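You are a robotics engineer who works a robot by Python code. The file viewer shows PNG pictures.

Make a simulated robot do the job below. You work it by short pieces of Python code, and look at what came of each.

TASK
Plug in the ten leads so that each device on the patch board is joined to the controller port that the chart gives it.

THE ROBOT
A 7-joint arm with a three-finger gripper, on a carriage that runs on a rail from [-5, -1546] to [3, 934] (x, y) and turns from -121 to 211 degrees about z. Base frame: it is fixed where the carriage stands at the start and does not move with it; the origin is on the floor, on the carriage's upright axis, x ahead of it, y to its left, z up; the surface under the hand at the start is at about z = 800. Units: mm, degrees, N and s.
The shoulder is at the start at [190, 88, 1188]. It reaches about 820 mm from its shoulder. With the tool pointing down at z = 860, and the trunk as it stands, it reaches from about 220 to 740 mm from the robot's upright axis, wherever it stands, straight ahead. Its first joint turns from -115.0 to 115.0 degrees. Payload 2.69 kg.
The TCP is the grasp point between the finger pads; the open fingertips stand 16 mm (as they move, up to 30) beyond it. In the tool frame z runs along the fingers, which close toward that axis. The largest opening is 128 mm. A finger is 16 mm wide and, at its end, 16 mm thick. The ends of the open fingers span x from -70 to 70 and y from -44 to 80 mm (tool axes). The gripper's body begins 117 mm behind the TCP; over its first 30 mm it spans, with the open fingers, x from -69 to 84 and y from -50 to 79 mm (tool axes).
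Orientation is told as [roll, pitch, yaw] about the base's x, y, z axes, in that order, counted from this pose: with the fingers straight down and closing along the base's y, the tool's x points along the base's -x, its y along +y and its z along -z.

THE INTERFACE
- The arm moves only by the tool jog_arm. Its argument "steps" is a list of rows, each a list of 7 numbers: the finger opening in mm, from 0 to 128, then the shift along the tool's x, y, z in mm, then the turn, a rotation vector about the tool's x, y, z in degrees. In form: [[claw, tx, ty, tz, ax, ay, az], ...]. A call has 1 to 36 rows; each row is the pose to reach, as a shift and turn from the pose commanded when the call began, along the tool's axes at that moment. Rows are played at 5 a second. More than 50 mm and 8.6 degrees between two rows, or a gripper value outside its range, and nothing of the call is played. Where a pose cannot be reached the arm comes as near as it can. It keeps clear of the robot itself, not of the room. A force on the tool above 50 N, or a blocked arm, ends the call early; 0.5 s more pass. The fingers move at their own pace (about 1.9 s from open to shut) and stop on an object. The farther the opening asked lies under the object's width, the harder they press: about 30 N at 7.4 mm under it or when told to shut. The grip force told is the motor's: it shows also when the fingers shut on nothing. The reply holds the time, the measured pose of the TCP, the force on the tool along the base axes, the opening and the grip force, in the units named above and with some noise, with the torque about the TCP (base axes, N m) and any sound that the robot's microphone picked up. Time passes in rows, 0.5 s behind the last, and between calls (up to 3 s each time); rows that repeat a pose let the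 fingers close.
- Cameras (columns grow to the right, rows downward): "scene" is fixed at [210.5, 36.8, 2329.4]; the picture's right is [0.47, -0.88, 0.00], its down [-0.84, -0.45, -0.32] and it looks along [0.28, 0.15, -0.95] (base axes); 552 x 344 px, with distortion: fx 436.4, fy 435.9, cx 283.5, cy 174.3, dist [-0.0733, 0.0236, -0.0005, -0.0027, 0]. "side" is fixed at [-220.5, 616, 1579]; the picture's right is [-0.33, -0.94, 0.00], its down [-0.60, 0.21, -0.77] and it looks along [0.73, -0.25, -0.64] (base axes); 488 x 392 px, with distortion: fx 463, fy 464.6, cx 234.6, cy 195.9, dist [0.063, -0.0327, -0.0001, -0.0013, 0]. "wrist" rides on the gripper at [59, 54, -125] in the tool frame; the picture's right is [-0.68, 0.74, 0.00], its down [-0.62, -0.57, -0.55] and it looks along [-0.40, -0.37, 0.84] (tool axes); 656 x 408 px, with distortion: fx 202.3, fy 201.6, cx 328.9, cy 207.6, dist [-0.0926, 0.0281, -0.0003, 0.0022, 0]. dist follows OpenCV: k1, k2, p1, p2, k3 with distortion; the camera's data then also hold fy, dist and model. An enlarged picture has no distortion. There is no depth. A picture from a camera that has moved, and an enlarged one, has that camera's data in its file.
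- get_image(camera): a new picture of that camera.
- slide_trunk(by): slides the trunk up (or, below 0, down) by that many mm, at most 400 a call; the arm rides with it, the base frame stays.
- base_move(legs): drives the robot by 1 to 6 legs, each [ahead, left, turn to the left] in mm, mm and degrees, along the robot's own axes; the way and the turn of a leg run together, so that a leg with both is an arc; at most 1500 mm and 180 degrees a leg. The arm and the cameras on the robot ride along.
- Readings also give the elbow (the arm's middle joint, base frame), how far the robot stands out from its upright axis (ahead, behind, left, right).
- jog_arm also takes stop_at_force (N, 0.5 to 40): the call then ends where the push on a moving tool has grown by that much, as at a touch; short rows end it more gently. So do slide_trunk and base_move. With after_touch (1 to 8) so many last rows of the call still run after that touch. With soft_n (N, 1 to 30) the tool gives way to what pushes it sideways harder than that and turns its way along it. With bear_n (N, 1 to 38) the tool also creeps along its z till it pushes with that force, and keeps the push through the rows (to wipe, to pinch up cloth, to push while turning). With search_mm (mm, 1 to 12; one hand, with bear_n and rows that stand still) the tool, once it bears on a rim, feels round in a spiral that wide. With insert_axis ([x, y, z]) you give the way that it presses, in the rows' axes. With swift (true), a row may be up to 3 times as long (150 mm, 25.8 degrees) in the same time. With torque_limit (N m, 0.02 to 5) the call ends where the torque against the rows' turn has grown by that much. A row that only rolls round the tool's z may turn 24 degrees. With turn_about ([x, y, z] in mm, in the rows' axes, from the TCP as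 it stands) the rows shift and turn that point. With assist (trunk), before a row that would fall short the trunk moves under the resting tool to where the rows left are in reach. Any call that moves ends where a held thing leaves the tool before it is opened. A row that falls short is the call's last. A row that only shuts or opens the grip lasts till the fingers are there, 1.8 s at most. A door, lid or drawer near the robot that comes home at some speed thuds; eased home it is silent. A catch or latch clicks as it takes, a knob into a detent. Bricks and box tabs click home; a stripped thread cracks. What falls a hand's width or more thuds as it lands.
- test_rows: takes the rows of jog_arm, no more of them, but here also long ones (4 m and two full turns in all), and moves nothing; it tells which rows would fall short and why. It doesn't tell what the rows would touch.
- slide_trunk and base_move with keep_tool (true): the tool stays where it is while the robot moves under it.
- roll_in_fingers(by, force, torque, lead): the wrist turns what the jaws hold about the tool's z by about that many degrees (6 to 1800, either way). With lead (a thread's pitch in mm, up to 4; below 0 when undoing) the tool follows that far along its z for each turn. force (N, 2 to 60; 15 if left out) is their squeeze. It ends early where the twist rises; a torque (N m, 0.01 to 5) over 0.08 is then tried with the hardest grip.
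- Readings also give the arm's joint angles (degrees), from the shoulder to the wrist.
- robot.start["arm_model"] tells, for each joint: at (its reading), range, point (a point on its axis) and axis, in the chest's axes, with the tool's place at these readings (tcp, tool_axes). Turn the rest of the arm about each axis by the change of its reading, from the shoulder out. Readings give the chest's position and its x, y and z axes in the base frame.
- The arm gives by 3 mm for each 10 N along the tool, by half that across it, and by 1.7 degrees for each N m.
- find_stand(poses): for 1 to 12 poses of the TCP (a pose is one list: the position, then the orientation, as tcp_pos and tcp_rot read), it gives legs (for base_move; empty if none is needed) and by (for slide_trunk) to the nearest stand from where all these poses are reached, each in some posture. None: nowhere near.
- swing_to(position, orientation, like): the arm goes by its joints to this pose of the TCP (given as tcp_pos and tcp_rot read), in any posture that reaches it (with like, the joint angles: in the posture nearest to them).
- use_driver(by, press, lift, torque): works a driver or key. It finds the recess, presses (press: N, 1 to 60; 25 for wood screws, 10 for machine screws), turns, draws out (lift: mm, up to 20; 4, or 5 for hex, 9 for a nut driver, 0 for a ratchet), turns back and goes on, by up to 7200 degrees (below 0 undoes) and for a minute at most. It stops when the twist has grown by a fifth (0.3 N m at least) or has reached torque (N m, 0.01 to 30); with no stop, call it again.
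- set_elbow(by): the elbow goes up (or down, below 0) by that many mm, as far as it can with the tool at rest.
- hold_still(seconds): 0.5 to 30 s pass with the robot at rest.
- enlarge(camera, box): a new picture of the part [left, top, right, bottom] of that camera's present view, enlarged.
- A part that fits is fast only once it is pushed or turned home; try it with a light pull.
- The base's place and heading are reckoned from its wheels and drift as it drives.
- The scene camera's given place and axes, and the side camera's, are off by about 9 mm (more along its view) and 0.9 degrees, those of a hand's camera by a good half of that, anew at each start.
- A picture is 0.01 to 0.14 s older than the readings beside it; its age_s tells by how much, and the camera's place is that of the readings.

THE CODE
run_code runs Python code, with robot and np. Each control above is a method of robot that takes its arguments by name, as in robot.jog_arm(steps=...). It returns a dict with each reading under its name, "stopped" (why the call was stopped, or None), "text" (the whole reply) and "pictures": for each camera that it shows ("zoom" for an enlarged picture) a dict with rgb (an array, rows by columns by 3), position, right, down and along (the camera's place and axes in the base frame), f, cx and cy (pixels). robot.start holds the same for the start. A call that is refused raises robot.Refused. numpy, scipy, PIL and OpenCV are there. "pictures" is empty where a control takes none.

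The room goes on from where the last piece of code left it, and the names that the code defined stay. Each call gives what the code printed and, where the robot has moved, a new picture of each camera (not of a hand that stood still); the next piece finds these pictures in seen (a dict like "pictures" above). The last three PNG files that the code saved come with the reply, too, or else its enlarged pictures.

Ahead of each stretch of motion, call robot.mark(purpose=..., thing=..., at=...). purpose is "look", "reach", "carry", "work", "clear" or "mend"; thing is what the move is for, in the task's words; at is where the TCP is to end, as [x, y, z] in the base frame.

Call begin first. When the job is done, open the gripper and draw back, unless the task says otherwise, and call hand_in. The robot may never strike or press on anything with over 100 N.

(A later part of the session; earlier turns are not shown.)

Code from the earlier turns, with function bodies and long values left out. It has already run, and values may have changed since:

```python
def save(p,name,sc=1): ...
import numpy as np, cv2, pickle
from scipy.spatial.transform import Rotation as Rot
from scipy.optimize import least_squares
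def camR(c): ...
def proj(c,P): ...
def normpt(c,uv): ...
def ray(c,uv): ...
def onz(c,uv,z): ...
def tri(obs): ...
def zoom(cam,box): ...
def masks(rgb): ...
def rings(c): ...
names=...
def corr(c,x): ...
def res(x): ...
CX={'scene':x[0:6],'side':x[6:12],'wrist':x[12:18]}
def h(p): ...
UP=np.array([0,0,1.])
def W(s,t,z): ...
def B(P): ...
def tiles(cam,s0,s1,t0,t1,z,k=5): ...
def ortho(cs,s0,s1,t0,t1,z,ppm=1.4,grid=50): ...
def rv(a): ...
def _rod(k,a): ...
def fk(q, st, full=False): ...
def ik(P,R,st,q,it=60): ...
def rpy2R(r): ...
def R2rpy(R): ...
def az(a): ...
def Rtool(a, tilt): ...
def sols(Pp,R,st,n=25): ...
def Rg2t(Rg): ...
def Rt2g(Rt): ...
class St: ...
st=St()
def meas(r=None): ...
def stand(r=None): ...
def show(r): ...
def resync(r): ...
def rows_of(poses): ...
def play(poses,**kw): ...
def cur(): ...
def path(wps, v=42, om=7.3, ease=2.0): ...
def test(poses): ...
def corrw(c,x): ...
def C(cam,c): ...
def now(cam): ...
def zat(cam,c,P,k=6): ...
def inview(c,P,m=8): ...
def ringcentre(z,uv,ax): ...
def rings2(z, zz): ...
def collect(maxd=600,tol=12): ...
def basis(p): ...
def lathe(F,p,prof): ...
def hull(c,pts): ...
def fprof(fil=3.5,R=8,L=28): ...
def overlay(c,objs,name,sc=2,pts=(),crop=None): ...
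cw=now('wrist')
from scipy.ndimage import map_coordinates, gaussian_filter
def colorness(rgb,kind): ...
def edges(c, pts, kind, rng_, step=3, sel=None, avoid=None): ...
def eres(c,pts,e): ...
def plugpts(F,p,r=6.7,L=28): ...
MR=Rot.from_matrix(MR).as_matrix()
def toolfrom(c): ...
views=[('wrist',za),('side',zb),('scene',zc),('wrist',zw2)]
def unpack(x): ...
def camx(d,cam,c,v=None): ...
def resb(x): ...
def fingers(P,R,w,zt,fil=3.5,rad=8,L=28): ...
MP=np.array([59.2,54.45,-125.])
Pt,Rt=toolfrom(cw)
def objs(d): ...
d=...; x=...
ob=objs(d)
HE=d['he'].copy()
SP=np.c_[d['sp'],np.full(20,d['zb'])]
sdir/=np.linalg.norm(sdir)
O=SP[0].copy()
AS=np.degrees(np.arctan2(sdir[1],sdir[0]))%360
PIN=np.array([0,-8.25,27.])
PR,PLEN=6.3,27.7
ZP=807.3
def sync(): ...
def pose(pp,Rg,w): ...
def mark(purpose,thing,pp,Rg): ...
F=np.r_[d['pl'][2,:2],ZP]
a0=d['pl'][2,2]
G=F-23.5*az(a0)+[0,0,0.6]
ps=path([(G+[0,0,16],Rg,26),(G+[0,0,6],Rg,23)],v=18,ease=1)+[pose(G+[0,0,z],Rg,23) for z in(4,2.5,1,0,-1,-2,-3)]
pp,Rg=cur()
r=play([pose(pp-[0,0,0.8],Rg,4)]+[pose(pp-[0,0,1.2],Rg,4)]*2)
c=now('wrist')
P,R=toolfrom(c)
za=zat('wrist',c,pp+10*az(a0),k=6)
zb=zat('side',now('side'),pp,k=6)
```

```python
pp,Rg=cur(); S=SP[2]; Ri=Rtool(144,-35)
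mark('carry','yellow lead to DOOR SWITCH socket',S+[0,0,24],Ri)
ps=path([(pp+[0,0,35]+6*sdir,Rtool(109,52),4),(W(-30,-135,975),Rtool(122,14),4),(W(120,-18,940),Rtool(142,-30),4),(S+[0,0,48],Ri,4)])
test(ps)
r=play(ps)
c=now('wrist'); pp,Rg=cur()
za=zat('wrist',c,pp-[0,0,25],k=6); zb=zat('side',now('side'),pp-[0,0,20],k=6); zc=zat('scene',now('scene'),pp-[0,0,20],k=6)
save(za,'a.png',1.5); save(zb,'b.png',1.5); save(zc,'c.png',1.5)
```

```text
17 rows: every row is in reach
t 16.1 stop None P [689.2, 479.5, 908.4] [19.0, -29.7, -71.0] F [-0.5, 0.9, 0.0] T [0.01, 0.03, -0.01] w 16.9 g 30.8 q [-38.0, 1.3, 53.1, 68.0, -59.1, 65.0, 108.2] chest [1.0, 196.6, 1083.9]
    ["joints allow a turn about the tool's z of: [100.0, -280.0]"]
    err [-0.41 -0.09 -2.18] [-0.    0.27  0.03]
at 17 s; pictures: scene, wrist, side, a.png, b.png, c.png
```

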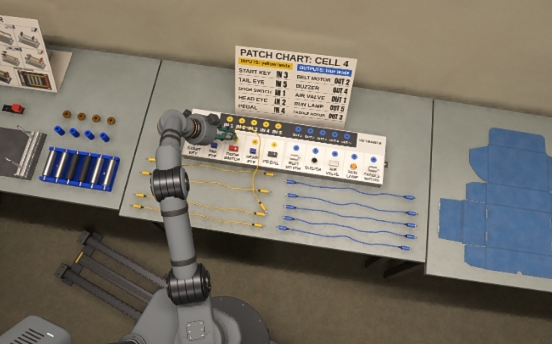

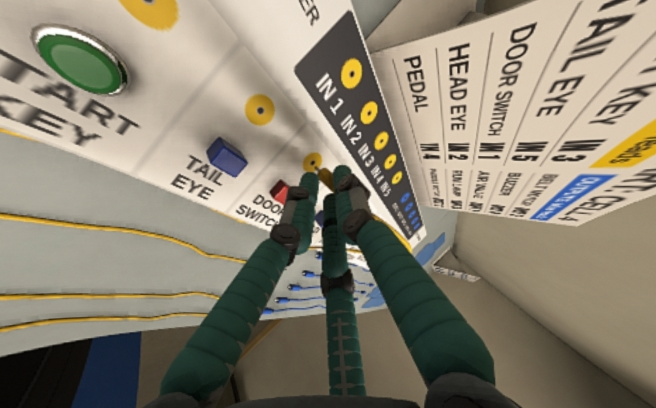

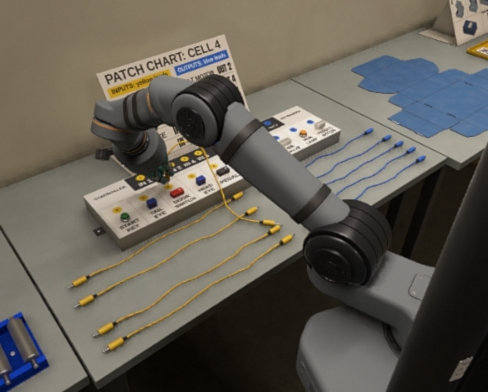

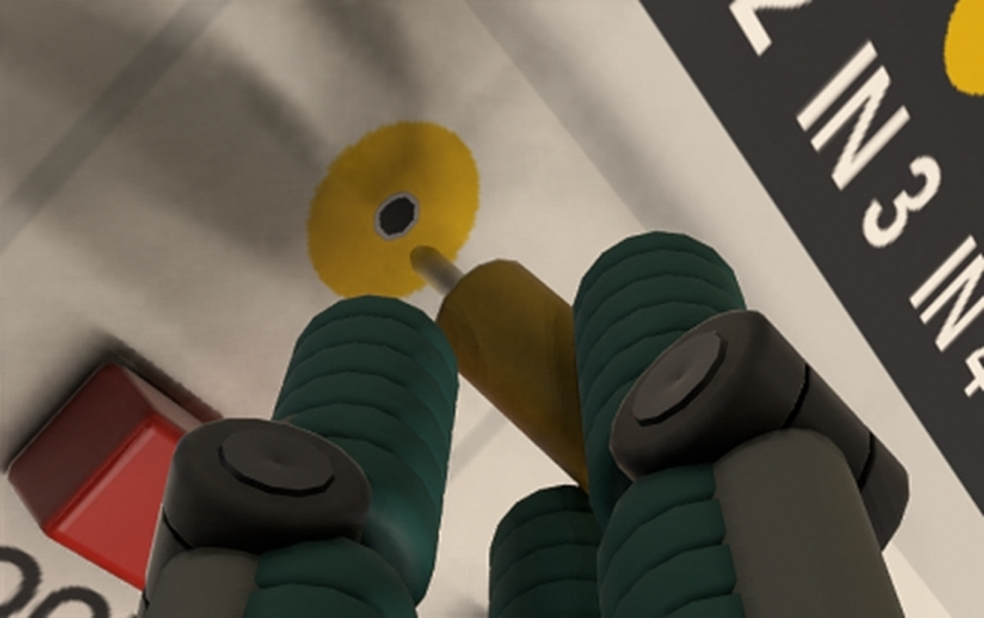

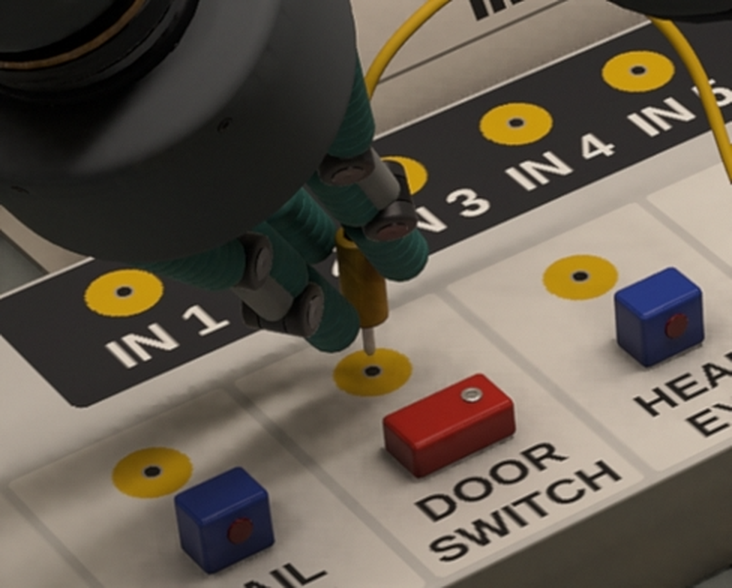

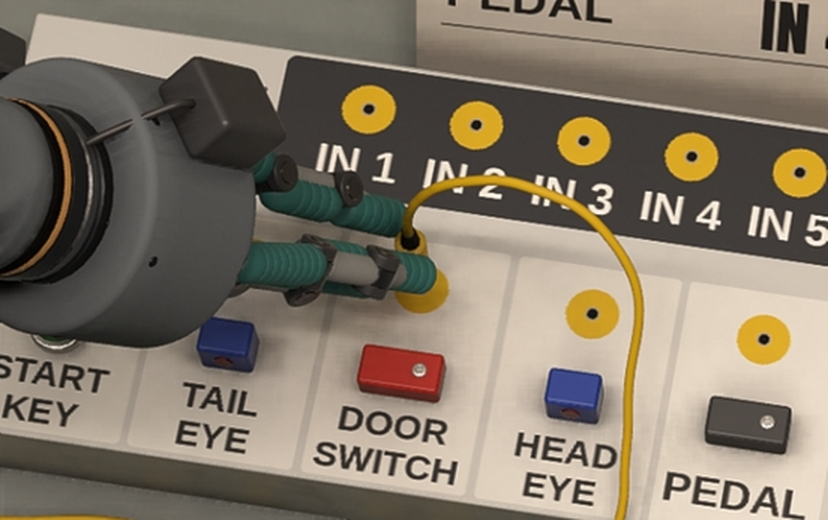

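```python
PINL={'y':13.5,'b':9.0}; PINR={'y':1.75,'b':2.7}
def pinpts(F,p,k):
    L,r=PINL[k],PINR[k]; return lathe(F,p,[(2.5,r)]+[(L-r+r*np.sin(a),r*np.cos(a)) for a in np.linspace(0,np.pi/2*.95,5)])
def gedges(c,pts,rng_,step=2,sel=None,thr=7):
    if '_f' not in c: c['_f']=cv2.GaussianBlur(c['rgb'].astype(np.float32),(0,0),0.8)
    if '_g' not in c: c['_g']=colorness(c['rgb'],'g')
    f=c['_f']; uv=proj(c,pts); idx=cv2.convexHull(uv.astype(np.float32),returnPoints=False)[:,0]; cen=uv[idx].mean(0)
    I=[];N=[];E=[]; acc=0; ts=np.arange(-rng_-1,rng_+1.01,0.5); H,Wd=f.shape[:2]
    for i,j in zip(idx,np.roll(idx,-1)):
        d=uv[j]-uv[i]; L=np.linalg.norm(d)
        if L<1e-6: continue
        n=np.array([d[1],-d[0]])/L; n*=np.sign(n@(uv[i]-cen))
        while acc<L:
            a=acc/L; acc+=step; p=uv[i]+a*d
            if sel is not None and not sel(i,j,a): continue
            q=p+ts[:,None]*n
            if q.min()<1 or q[:,0].max()>Wd-2 or q[:,1].max()>H-2: continue
            if map_coordinates(c['_g'],[q[:,1],q[:,0]],order=1).max()>.4: continue
            cols=np.stack([map_coordinates(f[...,ch],[q[:,1],q[:,0]],order=1) for ch in range(3)],1)
            g=np.linalg.norm(cols[2:]-cols[:-2],axis=1); k=g.argmax()
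            if g[k]<thr or k in(0,len(g)-1): continue
            t=ts[k+1]+0.25*(g[k-1]-g[k+1])/(g[k-1]-2*g[k]+g[k+1]-1e-9)
            I.append((i,j,a)); N.append(n); E.append(p+t*n)
        acc-=L
    return np.array(I).reshape(-1,3),np.array(N).reshape(-1,2),np.array(E).reshape(-1,2)
def strip(z): return {k:v for k,v in z.items() if k!='rgb' and k[0]!='_'}
def ringobs(c,maxd=330,tol=7):
    cc=C('wrist',c); got={}; dist=np.linalg.norm(SP-cc['position'],axis=1); vis=inview(cc,SP)&(dist<maxd); done=np.zeros(20,bool)
    for i in np.argsort(dist):
        if not vis[i] or done[i]: continue
        z=zat('wrist',c,SP[i],k=5); zc=C('wrist',z); done|=inview(zc,SP,70); done[i]=True
        for ci,uv,P,rad in rings2(zc,SP[0,2]):
            d=np.linalg.norm(SP-P,axis=1); j=d.argmin()
            if d[j]<tol and ci==((j%10)>=5) and j not in got: got[j]=(strip(z),uv)
    return got
def holeobs(zc,S,k):
    # dark centre of the socket
    best=None; u0=proj(zc,S)[0]; sc=zc['f']/((S-zc['position'])@zc['along'])
    v=zc['rgb'].max(-1).astype(float); rr=int(6*sc); x0,y0=int(u0[0])-rr,int(u0[1])-rr
    if x0<0 or y0<0 or x0+2*rr>=v.shape[1] or y0+2*rr>=v.shape[0]: return None
    sub=v[y0:y0+2*rr,x0:x0+2*rr]; th=np.percentile(sub,1.5)*.6+.4*np.median(sub)
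    cs,_=cv2.findContours((sub<th).astype(np.uint8),cv2.RETR_EXTERNAL,cv2.CHAIN_APPROX_NONE)
    for q in cs:
        if len(q)<12: continue
        P=onz(zc,q[:,0,:]+[x0,y0],S[2])[:,:2]; s=least_squares(lambda x:np.linalg.norm(P-x[:2],axis=1)-x[2],np.r_[P.mean(0),2.],loss='soft_l1',f_scale=.1)
        r0=1.9 if k=='y' else 2.8
        if abs(s.x[2]-r0)<0.6 and np.percentile(np.abs(s.fun),85)<0.3: best=proj(zc,np.r_[s.x[:2],S[2]])[0]
    return best
def wcam(z,P,R,he=None):
    z=dict(z); Rc=R@MR; z['position']=P+R@MP; z['right'],z['down'],z['along']=Rc[:,0],Rc[:,1],Rc[:,2]; return corrw(z,HE if he is None else he)
def ztip(w): return 30-(70-np.sqrt(70**2-(w/2-22)**2))
def grab(si,k,cams=('side','scene')):
    c=now('wrist'); pp,Rg=cur(); P1,R1=toolfrom(c); P2,R2=meas()
    fr=dict(P0=(P1+P2)/2,R0=Rot.from_matrix([R1,R2]).mean().as_matrix(),w=st.r['width'],si=si,k=k,rings=ringobs(c) if si is not None else {})
    mid=pp+Rg@np.array([0,.574,.819])*22
    fr['views']=[('wrist',zat('wrist',c,mid,k=6))]+[(cam,zat(cam,now(cam),mid,k=6)) for cam in cams]
    if si is not None:
        uv=holeobs(C('wrist',fr['views'][0][1]),SP[si],k)
        if uv is not None: fr['rings'][si]=(strip(fr['views'][0][1]),uv)
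    for cam,z in fr['views']:
        for kk in('g',k): z['_'+kk]=colorness(z['rgb'],kk)
        z['_f']=cv2.GaussianBlur(z['rgb'].astype(np.float32),(0,0),0.8)
    fr['x']=np.r_[np.zeros(6),0,0,23.5,0,0,-0.8]; return fr
def fstate(fr,x):
    P=fr['P0']+x[:3]; R=rv(x[3:6])@fr['R0']; Rg=Rt2g(R); a=np.radians(35+x[9]); pg=np.array([np.sin(np.radians(x[10])),np.sin(a),np.cos(a)]); pg/=np.linalg.norm(pg)
    Fg=PIN+x[6]*np.array([1,0,0])+x[7]*np.array([0,np.cos(a),-np.sin(a)])+x[8]*pg
    return P,R,P+Rg@Fg,Rg@pg,Fg,pg
def fobjs(fr,x):
    P,R,F,p,_,_=fstate(fr,x); w=fr['w']+x[11]
    return [('g',f) for f in fingers(P,R,w,ztip(w),2.1,7.75,22)]+[(fr['k'],plugpts(F,p,PR,PLEN)),('p',pinpts(F,p,fr['k']))]
def fcam(fr,x,cam,z,he=None,cx=None):
    if cam=='wrist': P,R=fstate(fr,x)[:2]; return wcam(z,P,R,he)
    return corr(z,(cx or CX)[cam])
def fedges(fr,x,rg,pin=True):
    ob=fobjs(fr,x); fr['ED']=[]
    for cam,z in fr['views']:
        c=fcam(fr,x,cam,z); r_=rg if cam=='wrist' else max(rg/2.5,3); es=[]
        for k,o in ob:
            if k=='g': es.append(edges(c,o,'g',min(r_,8),step=5,sel=lambda i,j,a:i>=48 or j>=48))
            elif k=='p': es.append(gedges(c,o,min(r_,4 if cam=='wrist' else 2),sel=lambda i,j,a:i>=48 or j>=48) if pin and cam!='scene' else None)
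            else: es.append(edges(c,o,k,r_,avoid='g'))
        fr['ED'].append(es)
def fres(fr,x,he=None,cx=None,sp=None):
    ob=fobjs(fr,x); r=[]; sp=SP if sp is None else sp; P,R=fstate(fr,x)[:2]
    for j,(z,uv) in fr['rings'].items(): r.append((proj(wcam(z,P,R,he),sp[j])[0]-uv)/(0.4 if j==fr['si'] else 0.8))
    for (cam,z),es in zip(fr['views'],fr['ED']):
        c=fcam(fr,x,cam,z,he,cx)
        for (k,o),e in zip(ob,es):
            if e is not None: r.append(eres(c,o,e)/(2.0 if cam=='wrist' else 1.5))
    return np.concatenate(r)
def fprior(x): return np.r_[x[:3]/2.5,x[3:6]/0.35,x[6]/0.3,x[7]/2,(x[8]-23.5)/4,x[9]/8,x[10]/3,(x[11]+.8)/1]
def rob(r,c=1.5): return np.sign(r)*c*np.sqrt(np.log1p((r/c)**2))
def solve(fr,rgs=(22,12,6,4),draw=True):
    x=fr['x'].copy()
    if fr['rings']:
        fr['ED']=[[None]*5 for _ in fr['views']]
        x=least_squares(lambda y:np.r_[fres(fr,y),fprior(y)],x).x
    for it,rg in enumerate(rgs):
        fedges(fr,x,rg,pin=it>=2); x=least_squares(lambda y:np.r_[rob(fres(fr,y),4 if it==0 else 1.2),fprior(y)],x,max_nfev=15).x
    fr['x']=x; P,R,F,p,Fg,pg=fstate(fr,x); tip=F+p*PINL[fr['k']]; rr=fres(fr,x)
    print('tool-given',x[:6],'| in hand: side %.1f up %.1f ahead %.1f pitch %.1f yaw %.1f dw %.1f'%tuple(x[6:]),'| rings',len(fr['rings']),fr['si'] in fr['rings'],'med res %.2f'%np.median(np.abs(rr)),[[0 if e is None else len(e[0]) for e in es[3:]] for es in fr['ED']])
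    if fr['si'] is not None: print('tip-socket',tip-SP[fr['si']],'lean deg',np.degrees(p[:2]),'| tool-cmd',P-st.P,np.degrees(Rot.from_matrix(R@st.R.T).as_rotvec()))
    if draw:
        ims=[]
        for cam,z in fr['views']:
            c=fcam(fr,x,cam,z); sc=2 if cam=='wrist' else 4; im=overlay(c,[o for k,o in fobjs(fr,x)],None,sc=sc,pts=[SP[fr['si']]] if fr['si'] is not None else [])
            u=(proj(c,F-4*p)[0]*sc).astype(int); x0=int(np.clip(u[0]-250,0,im.shape[1]-500)); y0=int(np.clip(u[1]-280,0,im.shape[0]-560)); ims.append(im[y0:y0+560,x0:x0+500])
        save(np.hstack(ims),'fit.png')
    return fr
FR=[]
fr=solve(grab(2,'y')); FR.append(fr)
print({names[j]:(proj(fcam(fr,fr['x'],'wrist',z),SP[j])[0]-uv).round(1) for j,(z,uv) in fr['rings'].items()})
```

```text
tool-given [-1.17  0.89  0.3   0.2   0.06  0.03] | in hand: side 0.0 up -1.5 ahead 25.1 pitch 0.8 yaw 0.5 dw -1.8 | rings 7 True med res 0.32 [[62, 47], [25, 20], [7, 0]]
tip-socket [-1.64  0.33  7.56] lean deg [-1.27  0.28] | tool-cmd [-1.89  0.97 -1.64] [0.23 0.29 0.02]
{'TAIL': array([-0.1,  0.4]), 'IN1': array([0.1, 0.2]), 'DOOR': array([-1.3, -0.2]), 'IN3': array([0., 0.]), 'IN2': array([-0.2,  0.3]), 'IN4': array([0.2, 0. ]), 'IN5': array([0.1, 0.2])}
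at 17 s; pictures: fit.png
```

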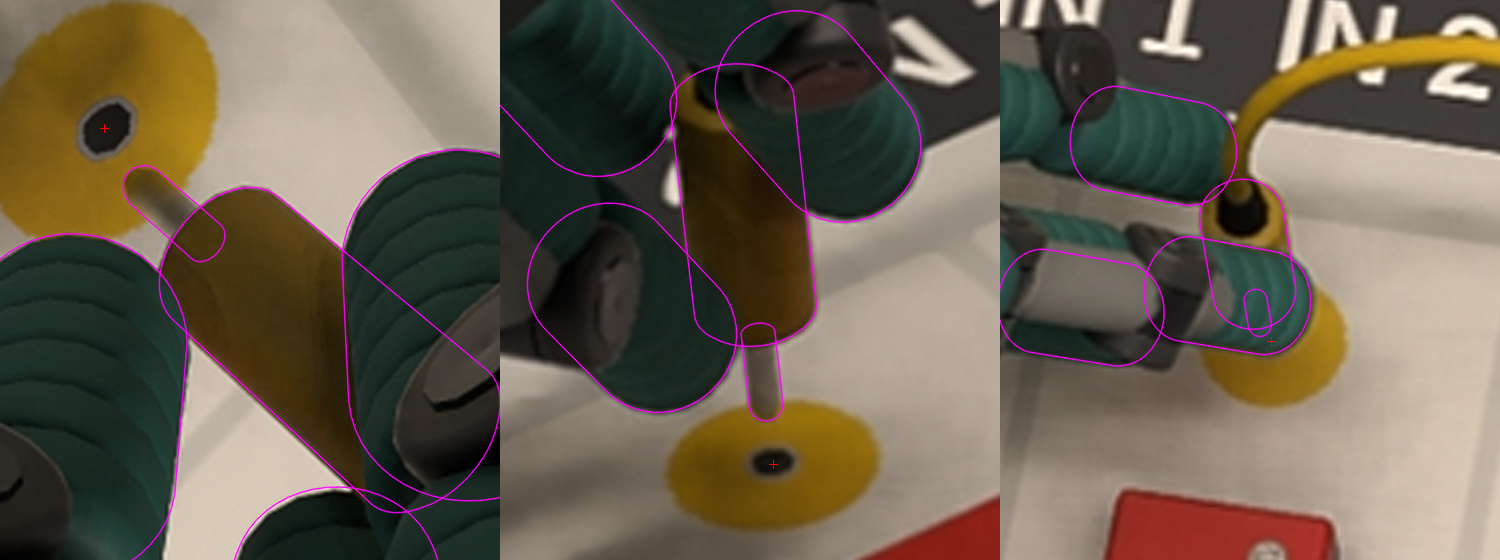

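```python
def aligned(fr,keep=0.0):
    # commanded pose that puts the pin tip on the socket's mouth, plug upright
    P,R,F,p,Fg,pg=fstate(fr,fr['x']); tip=F+p*PINL[fr['k']]; ax=np.cross(p,-UP); ang=np.arcsin(np.linalg.norm(ax))
    dR=Rot.from_rotvec(ax/max(np.linalg.norm(ax),1e-9)*ang*(1-keep)).as_matrix()
    Pn=SP[fr['si']]+dR@(P-tip); return st.P+(Pn-P),dR@st.R,(tip-SP[fr['si']])[2]
Pa,Ra,h0=aligned(fr)
robot.mark(purpose='work',thing='yellow lead into DOOR SWITCH socket',at=[float(v) for v in Pa-[0,0,13.5]])
r=play([(Pa+[0,0,z],Ra,4) for z in(5,3,1,-1.5,-4,-6.5,-9,-11.5,-13.5,-15,-16.5,-18)],stop_at_force=14)
print(Pa)
fr2=solve(grab(2,'y'))
```

```text
t 20.2 stop None P [689.8, 478.2, 886.8] [21.0, -30.6, -72.1] F [-0.1, 0.2, 7.4] T [-0.15, -0.16, -0.01] w 16.9 g 30.1 q [-38.5, 1.4, 54.9, 71.4, -62.5, 60.2, 116.4] chest [0.5, 196.2, 1083.8]
    ["joints allow a turn about the tool's z of: [60.0, -290.0]", 'heard: snap']
    err [-0.21 -1.33  2.27] [-0.02 -0.39 -0.07]
[690.01 479.53 902.53]
tool-given [-1.49  1.96  0.62  0.05  0.12  0.08] | in hand: side 0.1 up -1.4 ahead 28.9 pitch -5.9 yaw 6.2 dw -1.8 | rings 9 False med res 0.49 [[8, 1], [9, 2], [14, 0]]
tip-socket [  2.59  -6.87 -16.57] lean deg [ 2.75 -8.58] | tool-cmd [-1.36  0.48  2.57] [ 0.11 -0.36  0.  ]
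at 20 s; pictures: scene, wrist, side, fit.png
```

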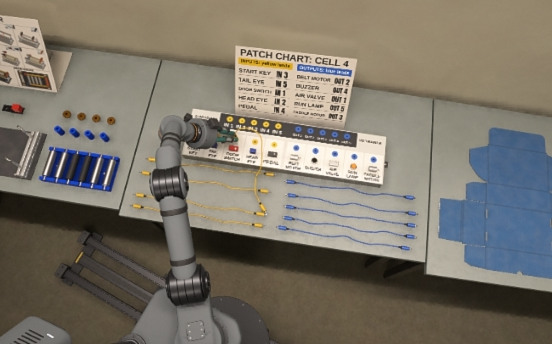

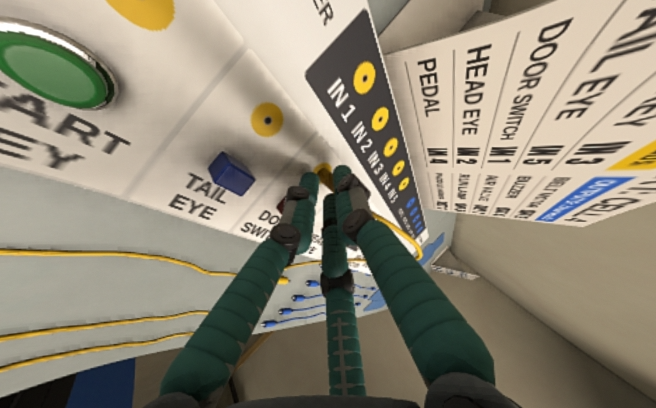

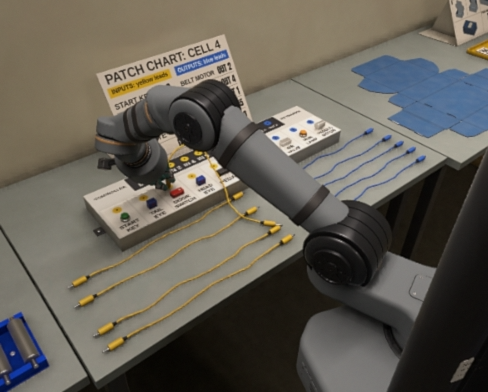

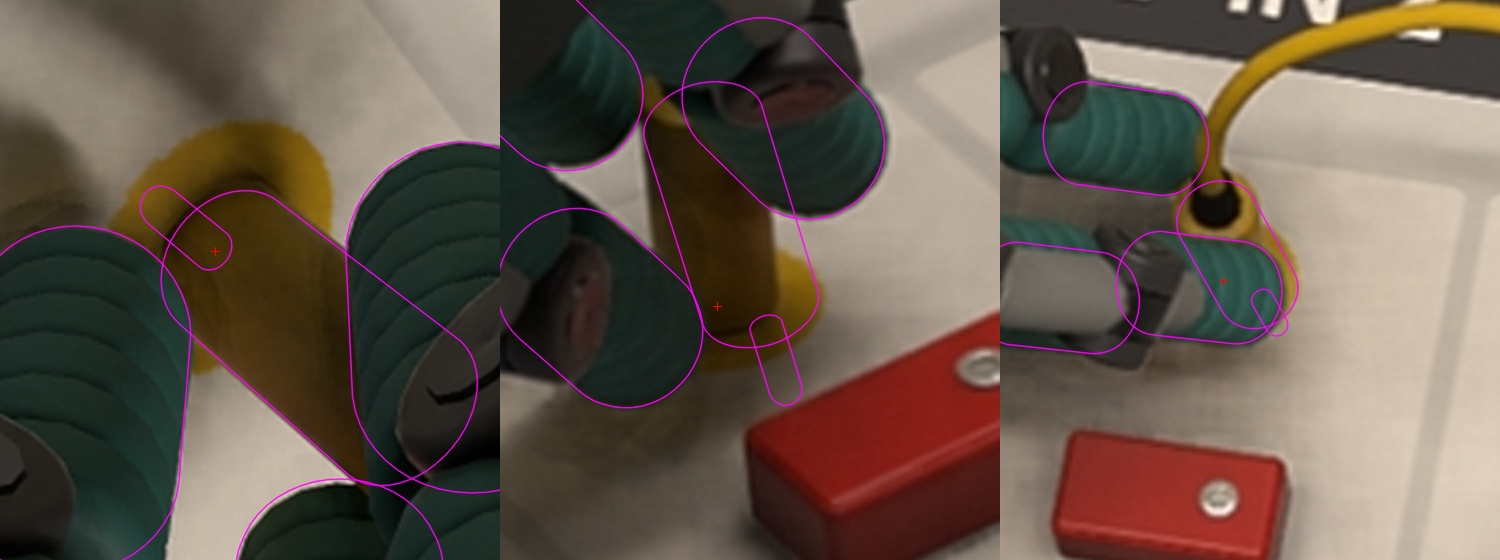

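```python
r=play([(Pa+[0,0,z],Ra,4) for z in(-15.5,-14.2,-14.2,-14.2,-14.2)])
def seatview(si,k,name='seat.png',cams=('wrist','side','scene'),draw=True):
    ims=[]
    for cam in cams:
        c=now(cam)
        if not inview(C(cam,c),SP[si])[0]: continue
        z=C(cam,zat(cam,c,SP[si]+[0,0,12],k=6)); sc=2 if cam=='wrist' else 4
        im=overlay(z,[plugpts(SP[si],-UP,PR,PLEN)] if draw else [],None,sc=sc)
        u=(proj(z,SP[si]+[0,0,12])[0]*sc).astype(int); x0=int(np.clip(u[0]-250,0,im.shape[1]-500)); y0=int(np.clip(u[1]-280,0,im.shape[0]-560)); ims.append(im[y0:y0+560,x0:x0+500])
    save(np.hstack(ims),name)
seatview(2,'y')
```

```text
t 21.3 stop None P [689.8, 478.1, 886.9] [20.7, -30.1, -72.0] F [2.0, 0.3, 0.8] T [0.01, -0.13, 0.02] w 16.9 g 29.7 q [-38.4, 1.4, 54.5, 71.8, -62.0, 59.8, 116.2] chest [2.4, 197.6, 1084.8]
    ['mean force: [2.41, 1.19, 0.26]', "joints allow a turn about the tool's z of: [60.0, -280.0]"]
    err [-0.21 -1.43 -1.43] [ 0.37  0.02 -0.12]
at 21 s; pictures: scene, wrist, side, seat.png
```

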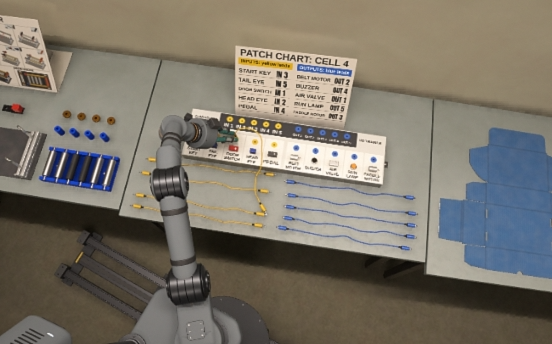

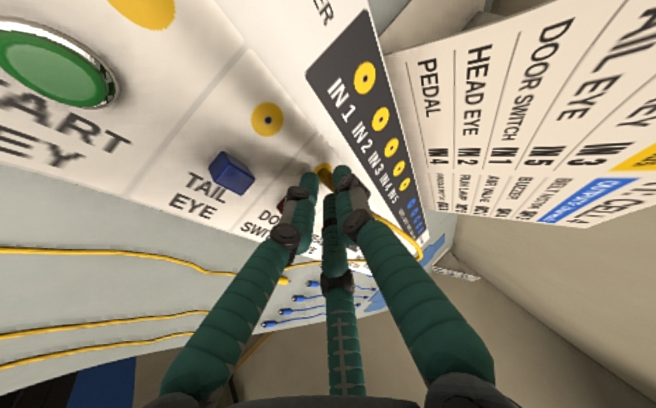

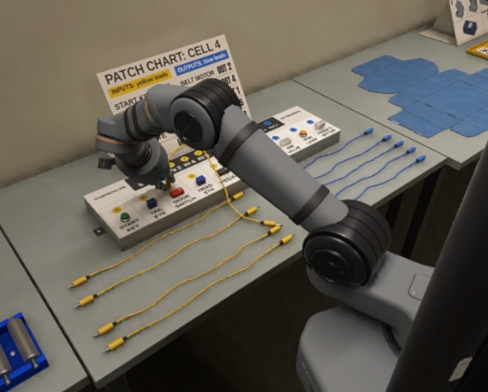

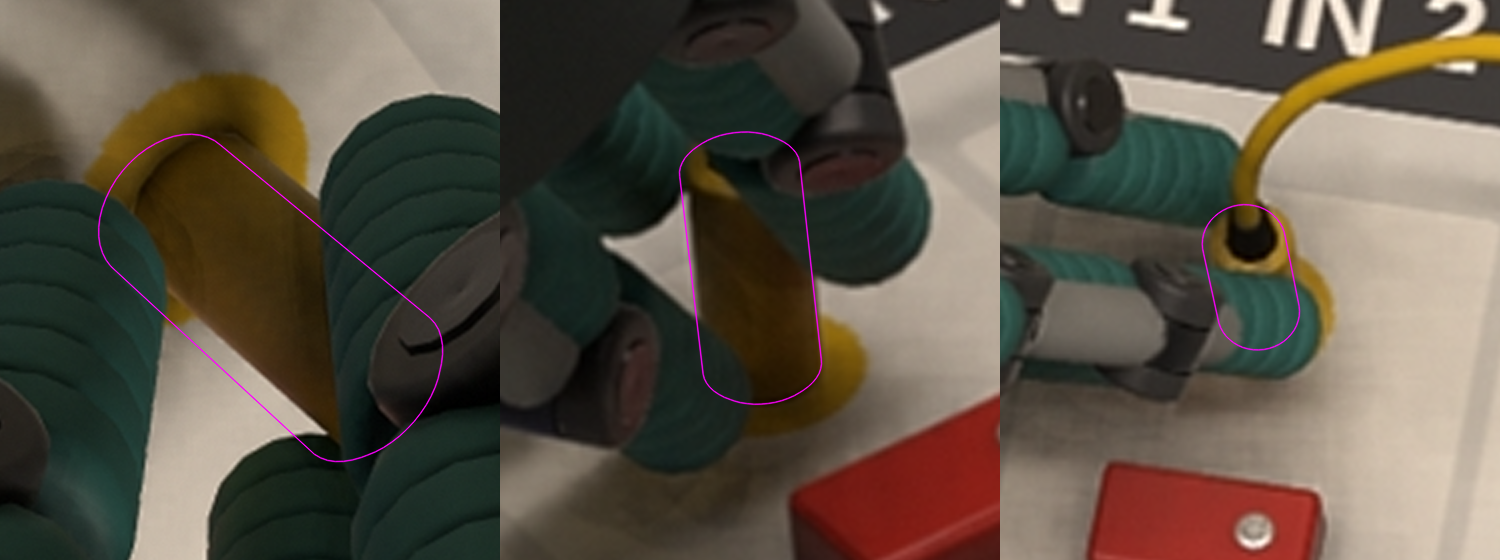

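```python
r=play([(Pa+[0,0,z],Ra,4) for z in(-12.2,-12.2,-12.2)])
T=tiles('scene',100,420,-330,120,806,k=6); save(ortho(T,100,420,-330,120,ZP,ppm=2),'a.png')
zb=zoom('side',[165,130,305,260]); save(zb,'b.png',2)
```

```text
t 22.0 stop None P [689.8, 478.1, 886.9] [20.5, -30.1, -71.9] F [2.1, 1.5, -3.0] T [0.11, -0.07, 0.09] w 16.9 g 29.9 q [-38.3, 1.4, 54.4, 71.8, -61.7, 59.9, 115.8] chest [2.8, 197.8, 1084.8]
    ['mean force: [2.74, 1.18, -2.52]', "joints allow a turn about the tool's z of: [60.0, -280.0]"]
    err [-0.21 -1.43 -3.43] [ 0.32  0.18 -0.12]
at 22 s; pictures: scene, wrist, side, a.png, b.png
```

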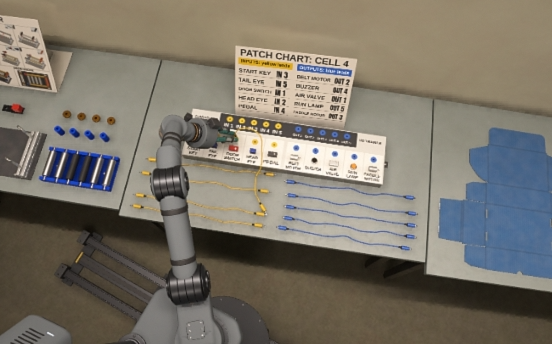

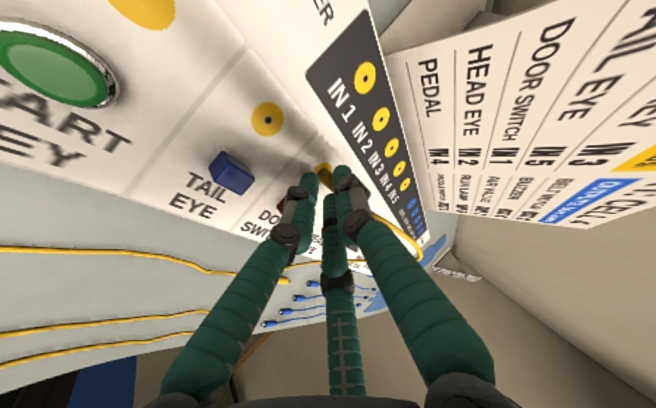

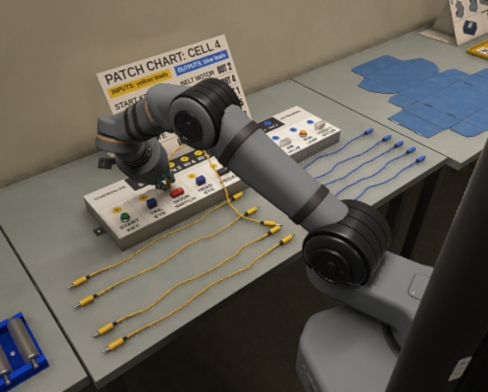

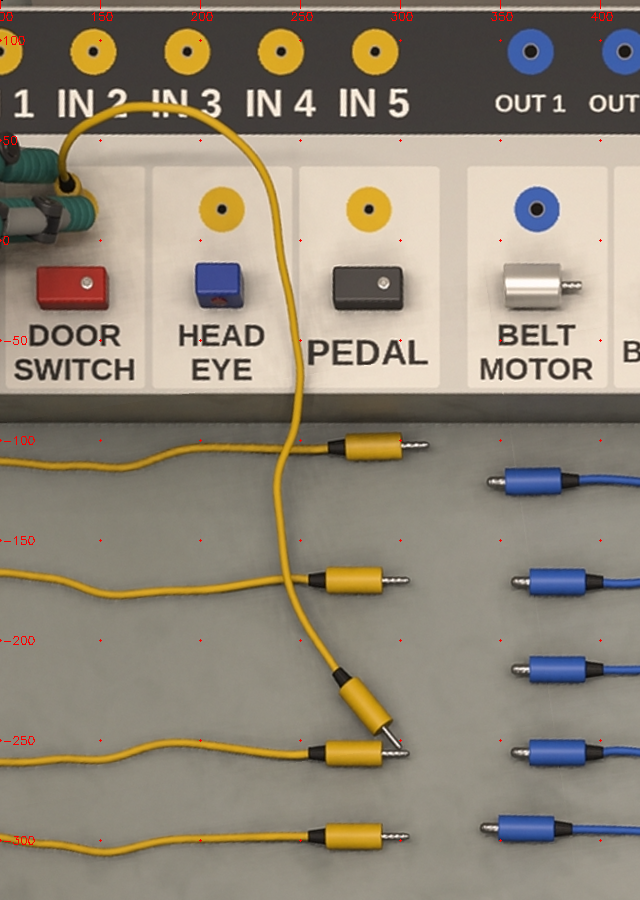

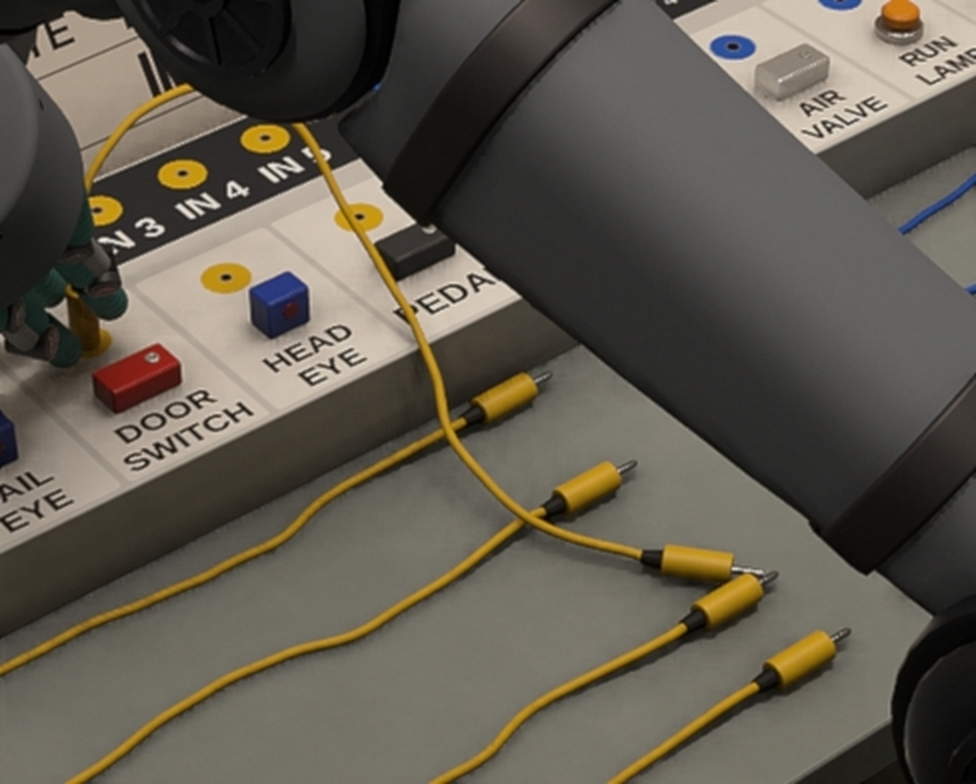

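```python
def lying(s,t,ang,k,cams=('scene','side'),wr=None,name='ly.png',rgs=(9,5,3)):
    # s,t: front face of the body; ang: pin's heading from the board's s axis
    x=np.r_[W(s,t,ZP),AS+ang,0.]
    def st_(x): return x[:3],az(x[3])*np.cos(np.radians(x[4]))+UP*np.sin(np.radians(x[4]))
    vs=[C(cam,zat(cam,now(cam),x[:3]-10*az(x[3]),k=6)) for cam in cams]
    if wr is not None: vs.append(wr)
    for it,rg in enumerate(rgs):
        F,p=st_(x); E=[edges(v,plugpts(F,p,PR,PLEN),k,rg*(2 if v is wr else 1),step=2,avoid='g') for v in vs]
        def f(y):
            F,p=st_(y); return np.r_[rob(np.concatenate([eres(v,plugpts(F,p,PR,PLEN),e) for v,e in zip(vs,E)])/1.0,3 if it==0 else 1),(y[2]-ZP)/0.7,y[4]/2,(y[:2]-x[:2])/10,(y[3]-x[3])/20]
        x=least_squares(f,x).x
    F,p=st_(x); print('plug front',B(F)[0],'heading',round((x[3]-AS+180)%360-180,1),'az',round(x[3]%360,1),'pitch',round(x[4],1),[len(e[0]) for e in E])
    ims=[]
    for v in vs:
        im=overlay(v,[plugpts(F,p,PR,PLEN),pinpts(F,p,k)],None,sc=3); u=(proj(v,F-10*p)[0]*3).astype(int)
        x0=int(np.clip(u[0]-250,0,im.shape[1]-500)); y0=int(np.clip(u[1]-230,0,im.shape[0]-460)); ims.append(im[y0:y0+460,x0:x0+500])
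    if name: save(np.hstack(ims),name)
    return F,x[3]%360,x[4]
def handspheres(P,R,w):
    rho=w/2+8; L=[]
    for a in np.radians([90,210,330]):
        e=np.array([np.cos(a),np.sin(a),0])
        for rr,z,rad in((rho,22,8),(rho,8,8),(rho+7,-3,11),(rho,-20,8),(rho+7,-40,11),((rho+7)*.66+14,-65,9),((rho+7)*.33+28,-92,9)): L.append(np.r_[rr*e+[0,0,z],rad])
    for a in np.radians(np.arange(0,360,45)):
        for z in(-132,-165,-190): L.append([36*np.cos(a),36*np.sin(a),z,17])
    L+=[[62,57,-133,22],[-42,42,-175,22],[0,0,-225,42],[0,0,-280,60]]; L=np.array(L,float)
    return P+L[:,:3]@R.T,L[:,3]
def boxd(Q,lo,hi): return np.linalg.norm(np.maximum(0,np.maximum(np.array(lo)-Q,Q-np.array(hi))),axis=1)
PLUGGED=[2]
def clear(P,R,w):
    X,rad=handspheres(P,R,w); Q=B(X); out={'table':Q[:,2]-801,'board':boxd(Q,[-41,-90,0],[696,99,845.3])}
    out['dev']=np.min([boxd(Q,[s_-17,-49,0],[s_+17,-26,865]) for s_ in B(SP[:10])[:,0]],0)
    n=np.array([0,-.848,.53]); out['chart']=np.where((Q[:,0]>50)&(Q[:,0]<600)&(Q[:,2]<1130),(Q-[116,110,839])@n,999)
    if PLUGGED: out['plugs']=np.min([boxd(Q,[b[0],b[1],0],[b[0],b[1],878])-6.3 for b in B(SP[PLUGGED])],0)
    return {k:float((v-rad).min()) for k,v in out.items()}
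def check(ps,stn=None,q=None,verbose=False):
    q=np.array(st.r['joint angles']) if q is None else q; stn=stn or stand(); qs=[];es=[];cl=[]
    for P,R,w in ps:
        q,e=ik(P,R,stn,q,80); qs.append(q); es.append(e); cl.append(clear(P,R,w))
        if verbose: print(q.round(0),round(e,1),{k:round(v) for k,v in cl[-1].items()})
    qs=np.array(qs); print(len(ps),'rows; ik err',round(max(es),1),'q end',qs[-1].round(0),'min',qs.min(0).round(0),'max',qs.max(0).round(0),'max step',np.abs(np.diff(qs,axis=0)).max().round(0),{k:(round(min(c[k] for c in cl)),int(np.argmin([c[k] for c in cl]))) for k in cl[0]})
    return qs[-1]
F,a0,_=lying(291,-243,-50,'y')
for mis in(0,10,20):
    for th in(55,50):
        Rg=Rtool(a0+mis,th); G=F-23*az(a0); q,e=ik(G-Rg@PIN,Rg2t(Rg),stand(),[-10,-20,70,70,-73,90,-20],300); print(mis,th,q.round(0),round(e,1),clear(G-Rg@PIN,Rg2t(Rg),23))
```

```text
plug front [ 291.09 -243.07  806.54] heading -50.0 az 239.1 pitch -0.1 [63, 49]
0 55 [-24.  -2.  84.  37. -80. 136. -51.] 0.0 {'table': -0.825104509738253, 'board': 14.858920796685425, 'dev': 19.57842325513184, 'chart': 143.7590996408268, 'plugs': 53.57147596758381}
0 50 [-19.  -7.  76.  51. -66. 120. -37.] 0.1 {'table': -0.39938724130570336, 'board': 31.506353823386256, 'dev': 33.04843906259417, 'chart': 165.7578732740728, 'plugs': 66.49630388365242}
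10 55 [-20. -11.  76.  56. -70. 117. -37.] 0.0 {'table': -0.825104509738253, 'board': 21.245013512091205, 'dev': 44.387481372172346, 'chart': 169.52849446871429, 'plugs': 71.90216670189433}
10 50 [-16. -14.  70.  65. -63. 107. -30.] 0.0 {'table': -0.39938724130570336, 'board': 38.03155420145345, 'dev': 54.25279394524169, 'chart': 189.7649041554825, 'plugs': 84.63340413587443}
20 55 [-17. -19.  70.  70. -67. 104. -29.] 0.1 {'table': -0.825104509738253, 'board': 41.567565698688185, 'dev': 63.802554894565915, 'chart': 199.3885327960361, 'plugs': 94.91369544297004}
20 50 [-14. -22.  66.  76. -62.  97. -25.] 0.1 {'table': -0.39938724130570336, 'board': 51.96684903957237, 'dev': 75.84265173645808, 'chart': 217.58282021567356, 'plugs': 107.00120760782112}
at 22 s; pictures: ly.png
```

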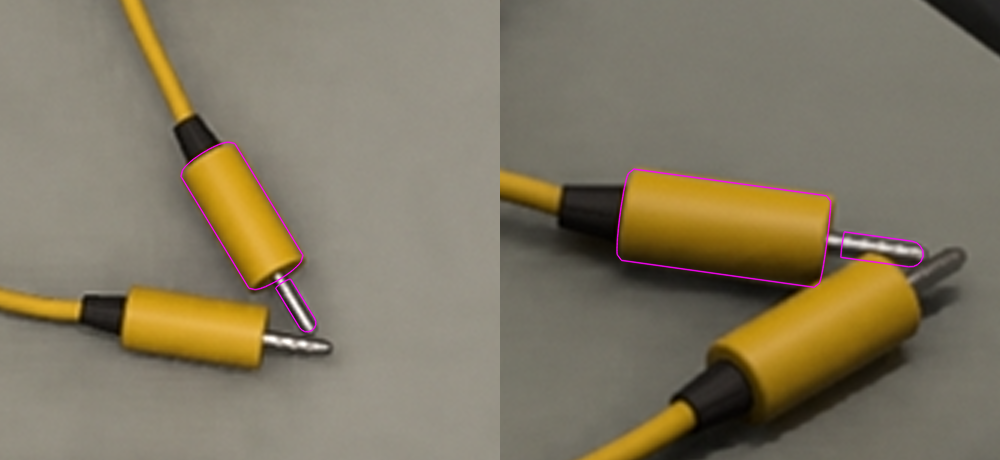

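```python
def release(w=27):
    pp,Rg=cur(); return [pose(pp+[0,0,0.3],Rg,w)]
def chain(first,wps,**k):
    sv=(st.P,st.R,st.w); st.P,st.R,st.w=first[-1]; ps=first+path(wps,**k); st.P,st.R,st.w=sv; return ps
pp,Rg=cur(); Rp=Rtool(a0+12,55); G=F-22.5*az(a0); G[2]=807.9
pre=G-18*Rp[:,2]+[0,0,10]
ps=chain(release(),[(pp-35*Rg[:,2]+[0,0,8],Rg,30),(W(135,-125,945),Rtool(195,2),30),(W(235,-200,870),Rtool(a0+8,46),30),(pre,Rp,28)])
check(ps); test(ps)
```

```text
24 rows; ik err 0.0 q end [-22.  -9.  74.  56. -72. 120. -40.] min [-40.  -9.  31.  48. -72.  60. -44.] max [-19.   1.  74.  86. -24. 129. 115.] max step 12.0 {'table': (20, 23), 'board': (7, 0), 'dev': (4, 0), 'chart': (94, 0), 'plugs': (4, 0)}
24 rows: every row is in reach
at 22 s; pictures: scene, wrist, side
```

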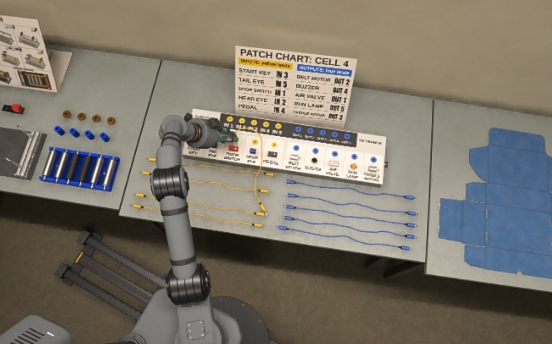

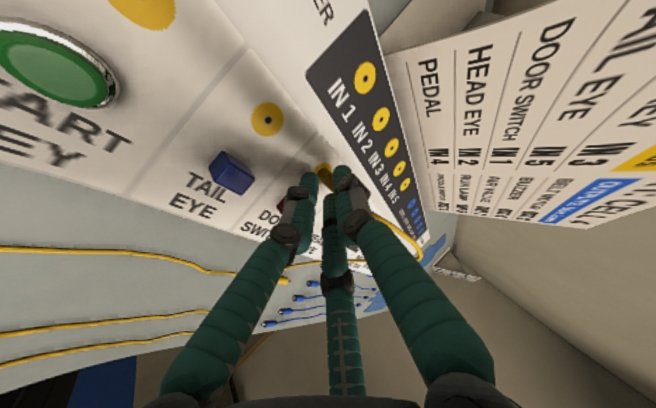

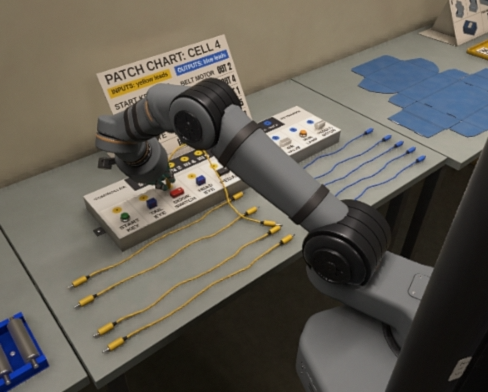

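```python
def letgo(thing,back=35,up=8,w=27):
    pp,Rg=cur(); e=pp-back*Rg[:,2]+[0,0,up]; mark('clear',thing,e,Rg)
    return play(chain([(st.P.copy(),st.R.copy(),w)],[(e,Rg,w)],v=25,ease=1))
letgo('yellow lead in DOOR SWITCH socket',w=28)
mark('reach','yellow lead for DOOR SWITCH, second plug',G,Rp)
ps=path([(W(135,-125,945),Rtool(195,2),28),(W(235,-200,870),Rtool(a0+8,46),28),(pre,Rp,28)])
r=play(ps)
def grabfree(F,a,k,cams=('side','scene')):
    c=now('wrist'); P1,R1=toolfrom(c); P2,R2=meas(); pp,Rg=cur(); mid=(pp+F)/2
    fr=dict(P0=(P1+P2)/2,R0=Rot.from_matrix([R1,R2]).mean().as_matrix(),w=st.r['width'],k=k,si=None,rings={})
    fr['views']=[('wrist',zat('wrist',c,mid,k=5))]+[(cam,zat(cam,now(cam),mid,k=6)) for cam in cams]
    x=np.r_[np.zeros(6),F[:2],ZP-.3,a,0,-0.3]
    def stt(x): return fr['P0']+x[:3],rv(x[3:6])@fr['R0'],x[6:9],az(x[9])*np.cos(np.radians(x[10]))+UP*np.sin(np.radians(x[10]))
    def ob(x):
        P,R,F_,p=stt(x); w=fr['w']+x[11]; return [('g',f) for f in fingers(P,R,w,ztip(w),2.1,7.75,22)]+[(k,plugpts(F_,p,PR,PLEN)),('p',pinpts(F_,p,k))]
    def cm(x,cam,z): return wcam(z,*stt(x)[:2]) if cam=='wrist' else corr(z,CX[cam])
    x0=x.copy()
    for it,rg in enumerate((22,12,6,4)):
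        ED=[]
        for cam,z in fr['views']:
            for kk in('g',k):
                if '_'+kk not in z: z['_'+kk]=colorness(z['rgb'],kk)
            c=cm(x,cam,z); r_=rg if cam=='wrist' else max(rg/2.5,3)
            ED.append([edges(c,o,'g',min(r_,8),step=5,sel=lambda i,j,a:i>=48 or j>=48) if kk=='g' else (None if kk=='p' else edges(c,o,kk,r_,avoid='g')) for kk,o in ob(x)])
        def f(y):
            o=ob(y); r=[eres(cm(y,cam,z),oo[1],e)/(2 if cam=='wrist' else 1.5) for (cam,z),es in zip(fr['views'],ED) for oo,e in zip(o,es) if e is not None]
            return np.r_[rob(np.concatenate(r),4 if it==0 else 1.2),y[:3]/[1.5,1.5,1],y[3:6]/.3,(y[6:8]-x0[6:8])/4,(y[8]-x0[8])/.5,(y[9]-x0[9])/5,y[10]/1.5,(y[11]+.3)/.7]
        x=least_squares(f,x,max_nfev=15).x
    P,R,F_,p=stt(x); print('plug',B(F_)[0],'moved',F_-F,'az %.1f pitch %.1f'%(x[9],x[10]),'tool-cmd',P-st.P,np.degrees(Rot.from_matrix(R@st.R.T).as_rotvec()),[len(es[3][0]) for es in ED],[sum(len(e[0]) for e in es[:3]) for es in ED])
    ims=[]
    for cam,z in fr['views']:
        c=cm(x,cam,z); sc=2 if cam=='wrist' else 3; im=overlay(c,[o for _,o in ob(x)],None,sc=sc)
        u=(proj(c,F_-18*p)[0]*sc).astype(int); a_=int(np.clip(u[0]-250,0,im.shape[1]-500)); b_=int(np.clip(u[1]-250,0,im.shape[0]-500)); ims.append(im[b_:b_+500,a_:a_+500])
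    save(np.hstack(ims),'free.png')
    return F_,x[9],P-st.P
F,a0,dP=grabfree(F,a0,'y')
```

```text
t 24.4 stop None P [672.2, 489.6, 926.7] [20.8, -30.0, -72.0] F [0.1, -0.5, -0.2] T [0.01, -0.01, 0.04] w 27.5 g 0.1 q [-39.6, 0.6, 49.0, 72.9, -60.8, 65.0, 112.1] chest [2.1, 197.5, 1084.8]
    ["joints allow a turn about the tool's z of: [60.0, -280.0]"]
    err [-0.94 -1.87  0.12] [ 0.49 -0.04 -0.07]
t 29.1 stop None P [546.4, 296.0, 845.8] [-35.3, 45.4, 26.0] F [0.4, -0.2, 0.8] T [-0.03, 0.0, 0.01] w 27.5 g 0.0 q [-22.9, -8.6, 74.2, 55.3, -72.5, 119.9, -40.7] chest [2.4, 197.6, 1084.9]
    ["joints allow a turn about the tool's z of: [250.0, -130.0]"]
    err [-2.17 -0.73 -4.67] [ 0.05  0.26 -0.12]
plug [ 290.85 -243.25  806.91] moved [-0.24  0.17  0.37] az 238.4 pitch 0.5 tool-cmd [-1.31  0.95 -3.62] [ 0.1   0.13 -0.08] [69, 33, 38] [105, 82, 52]
at 29 s; pictures: scene, wrist, side, free.png
```

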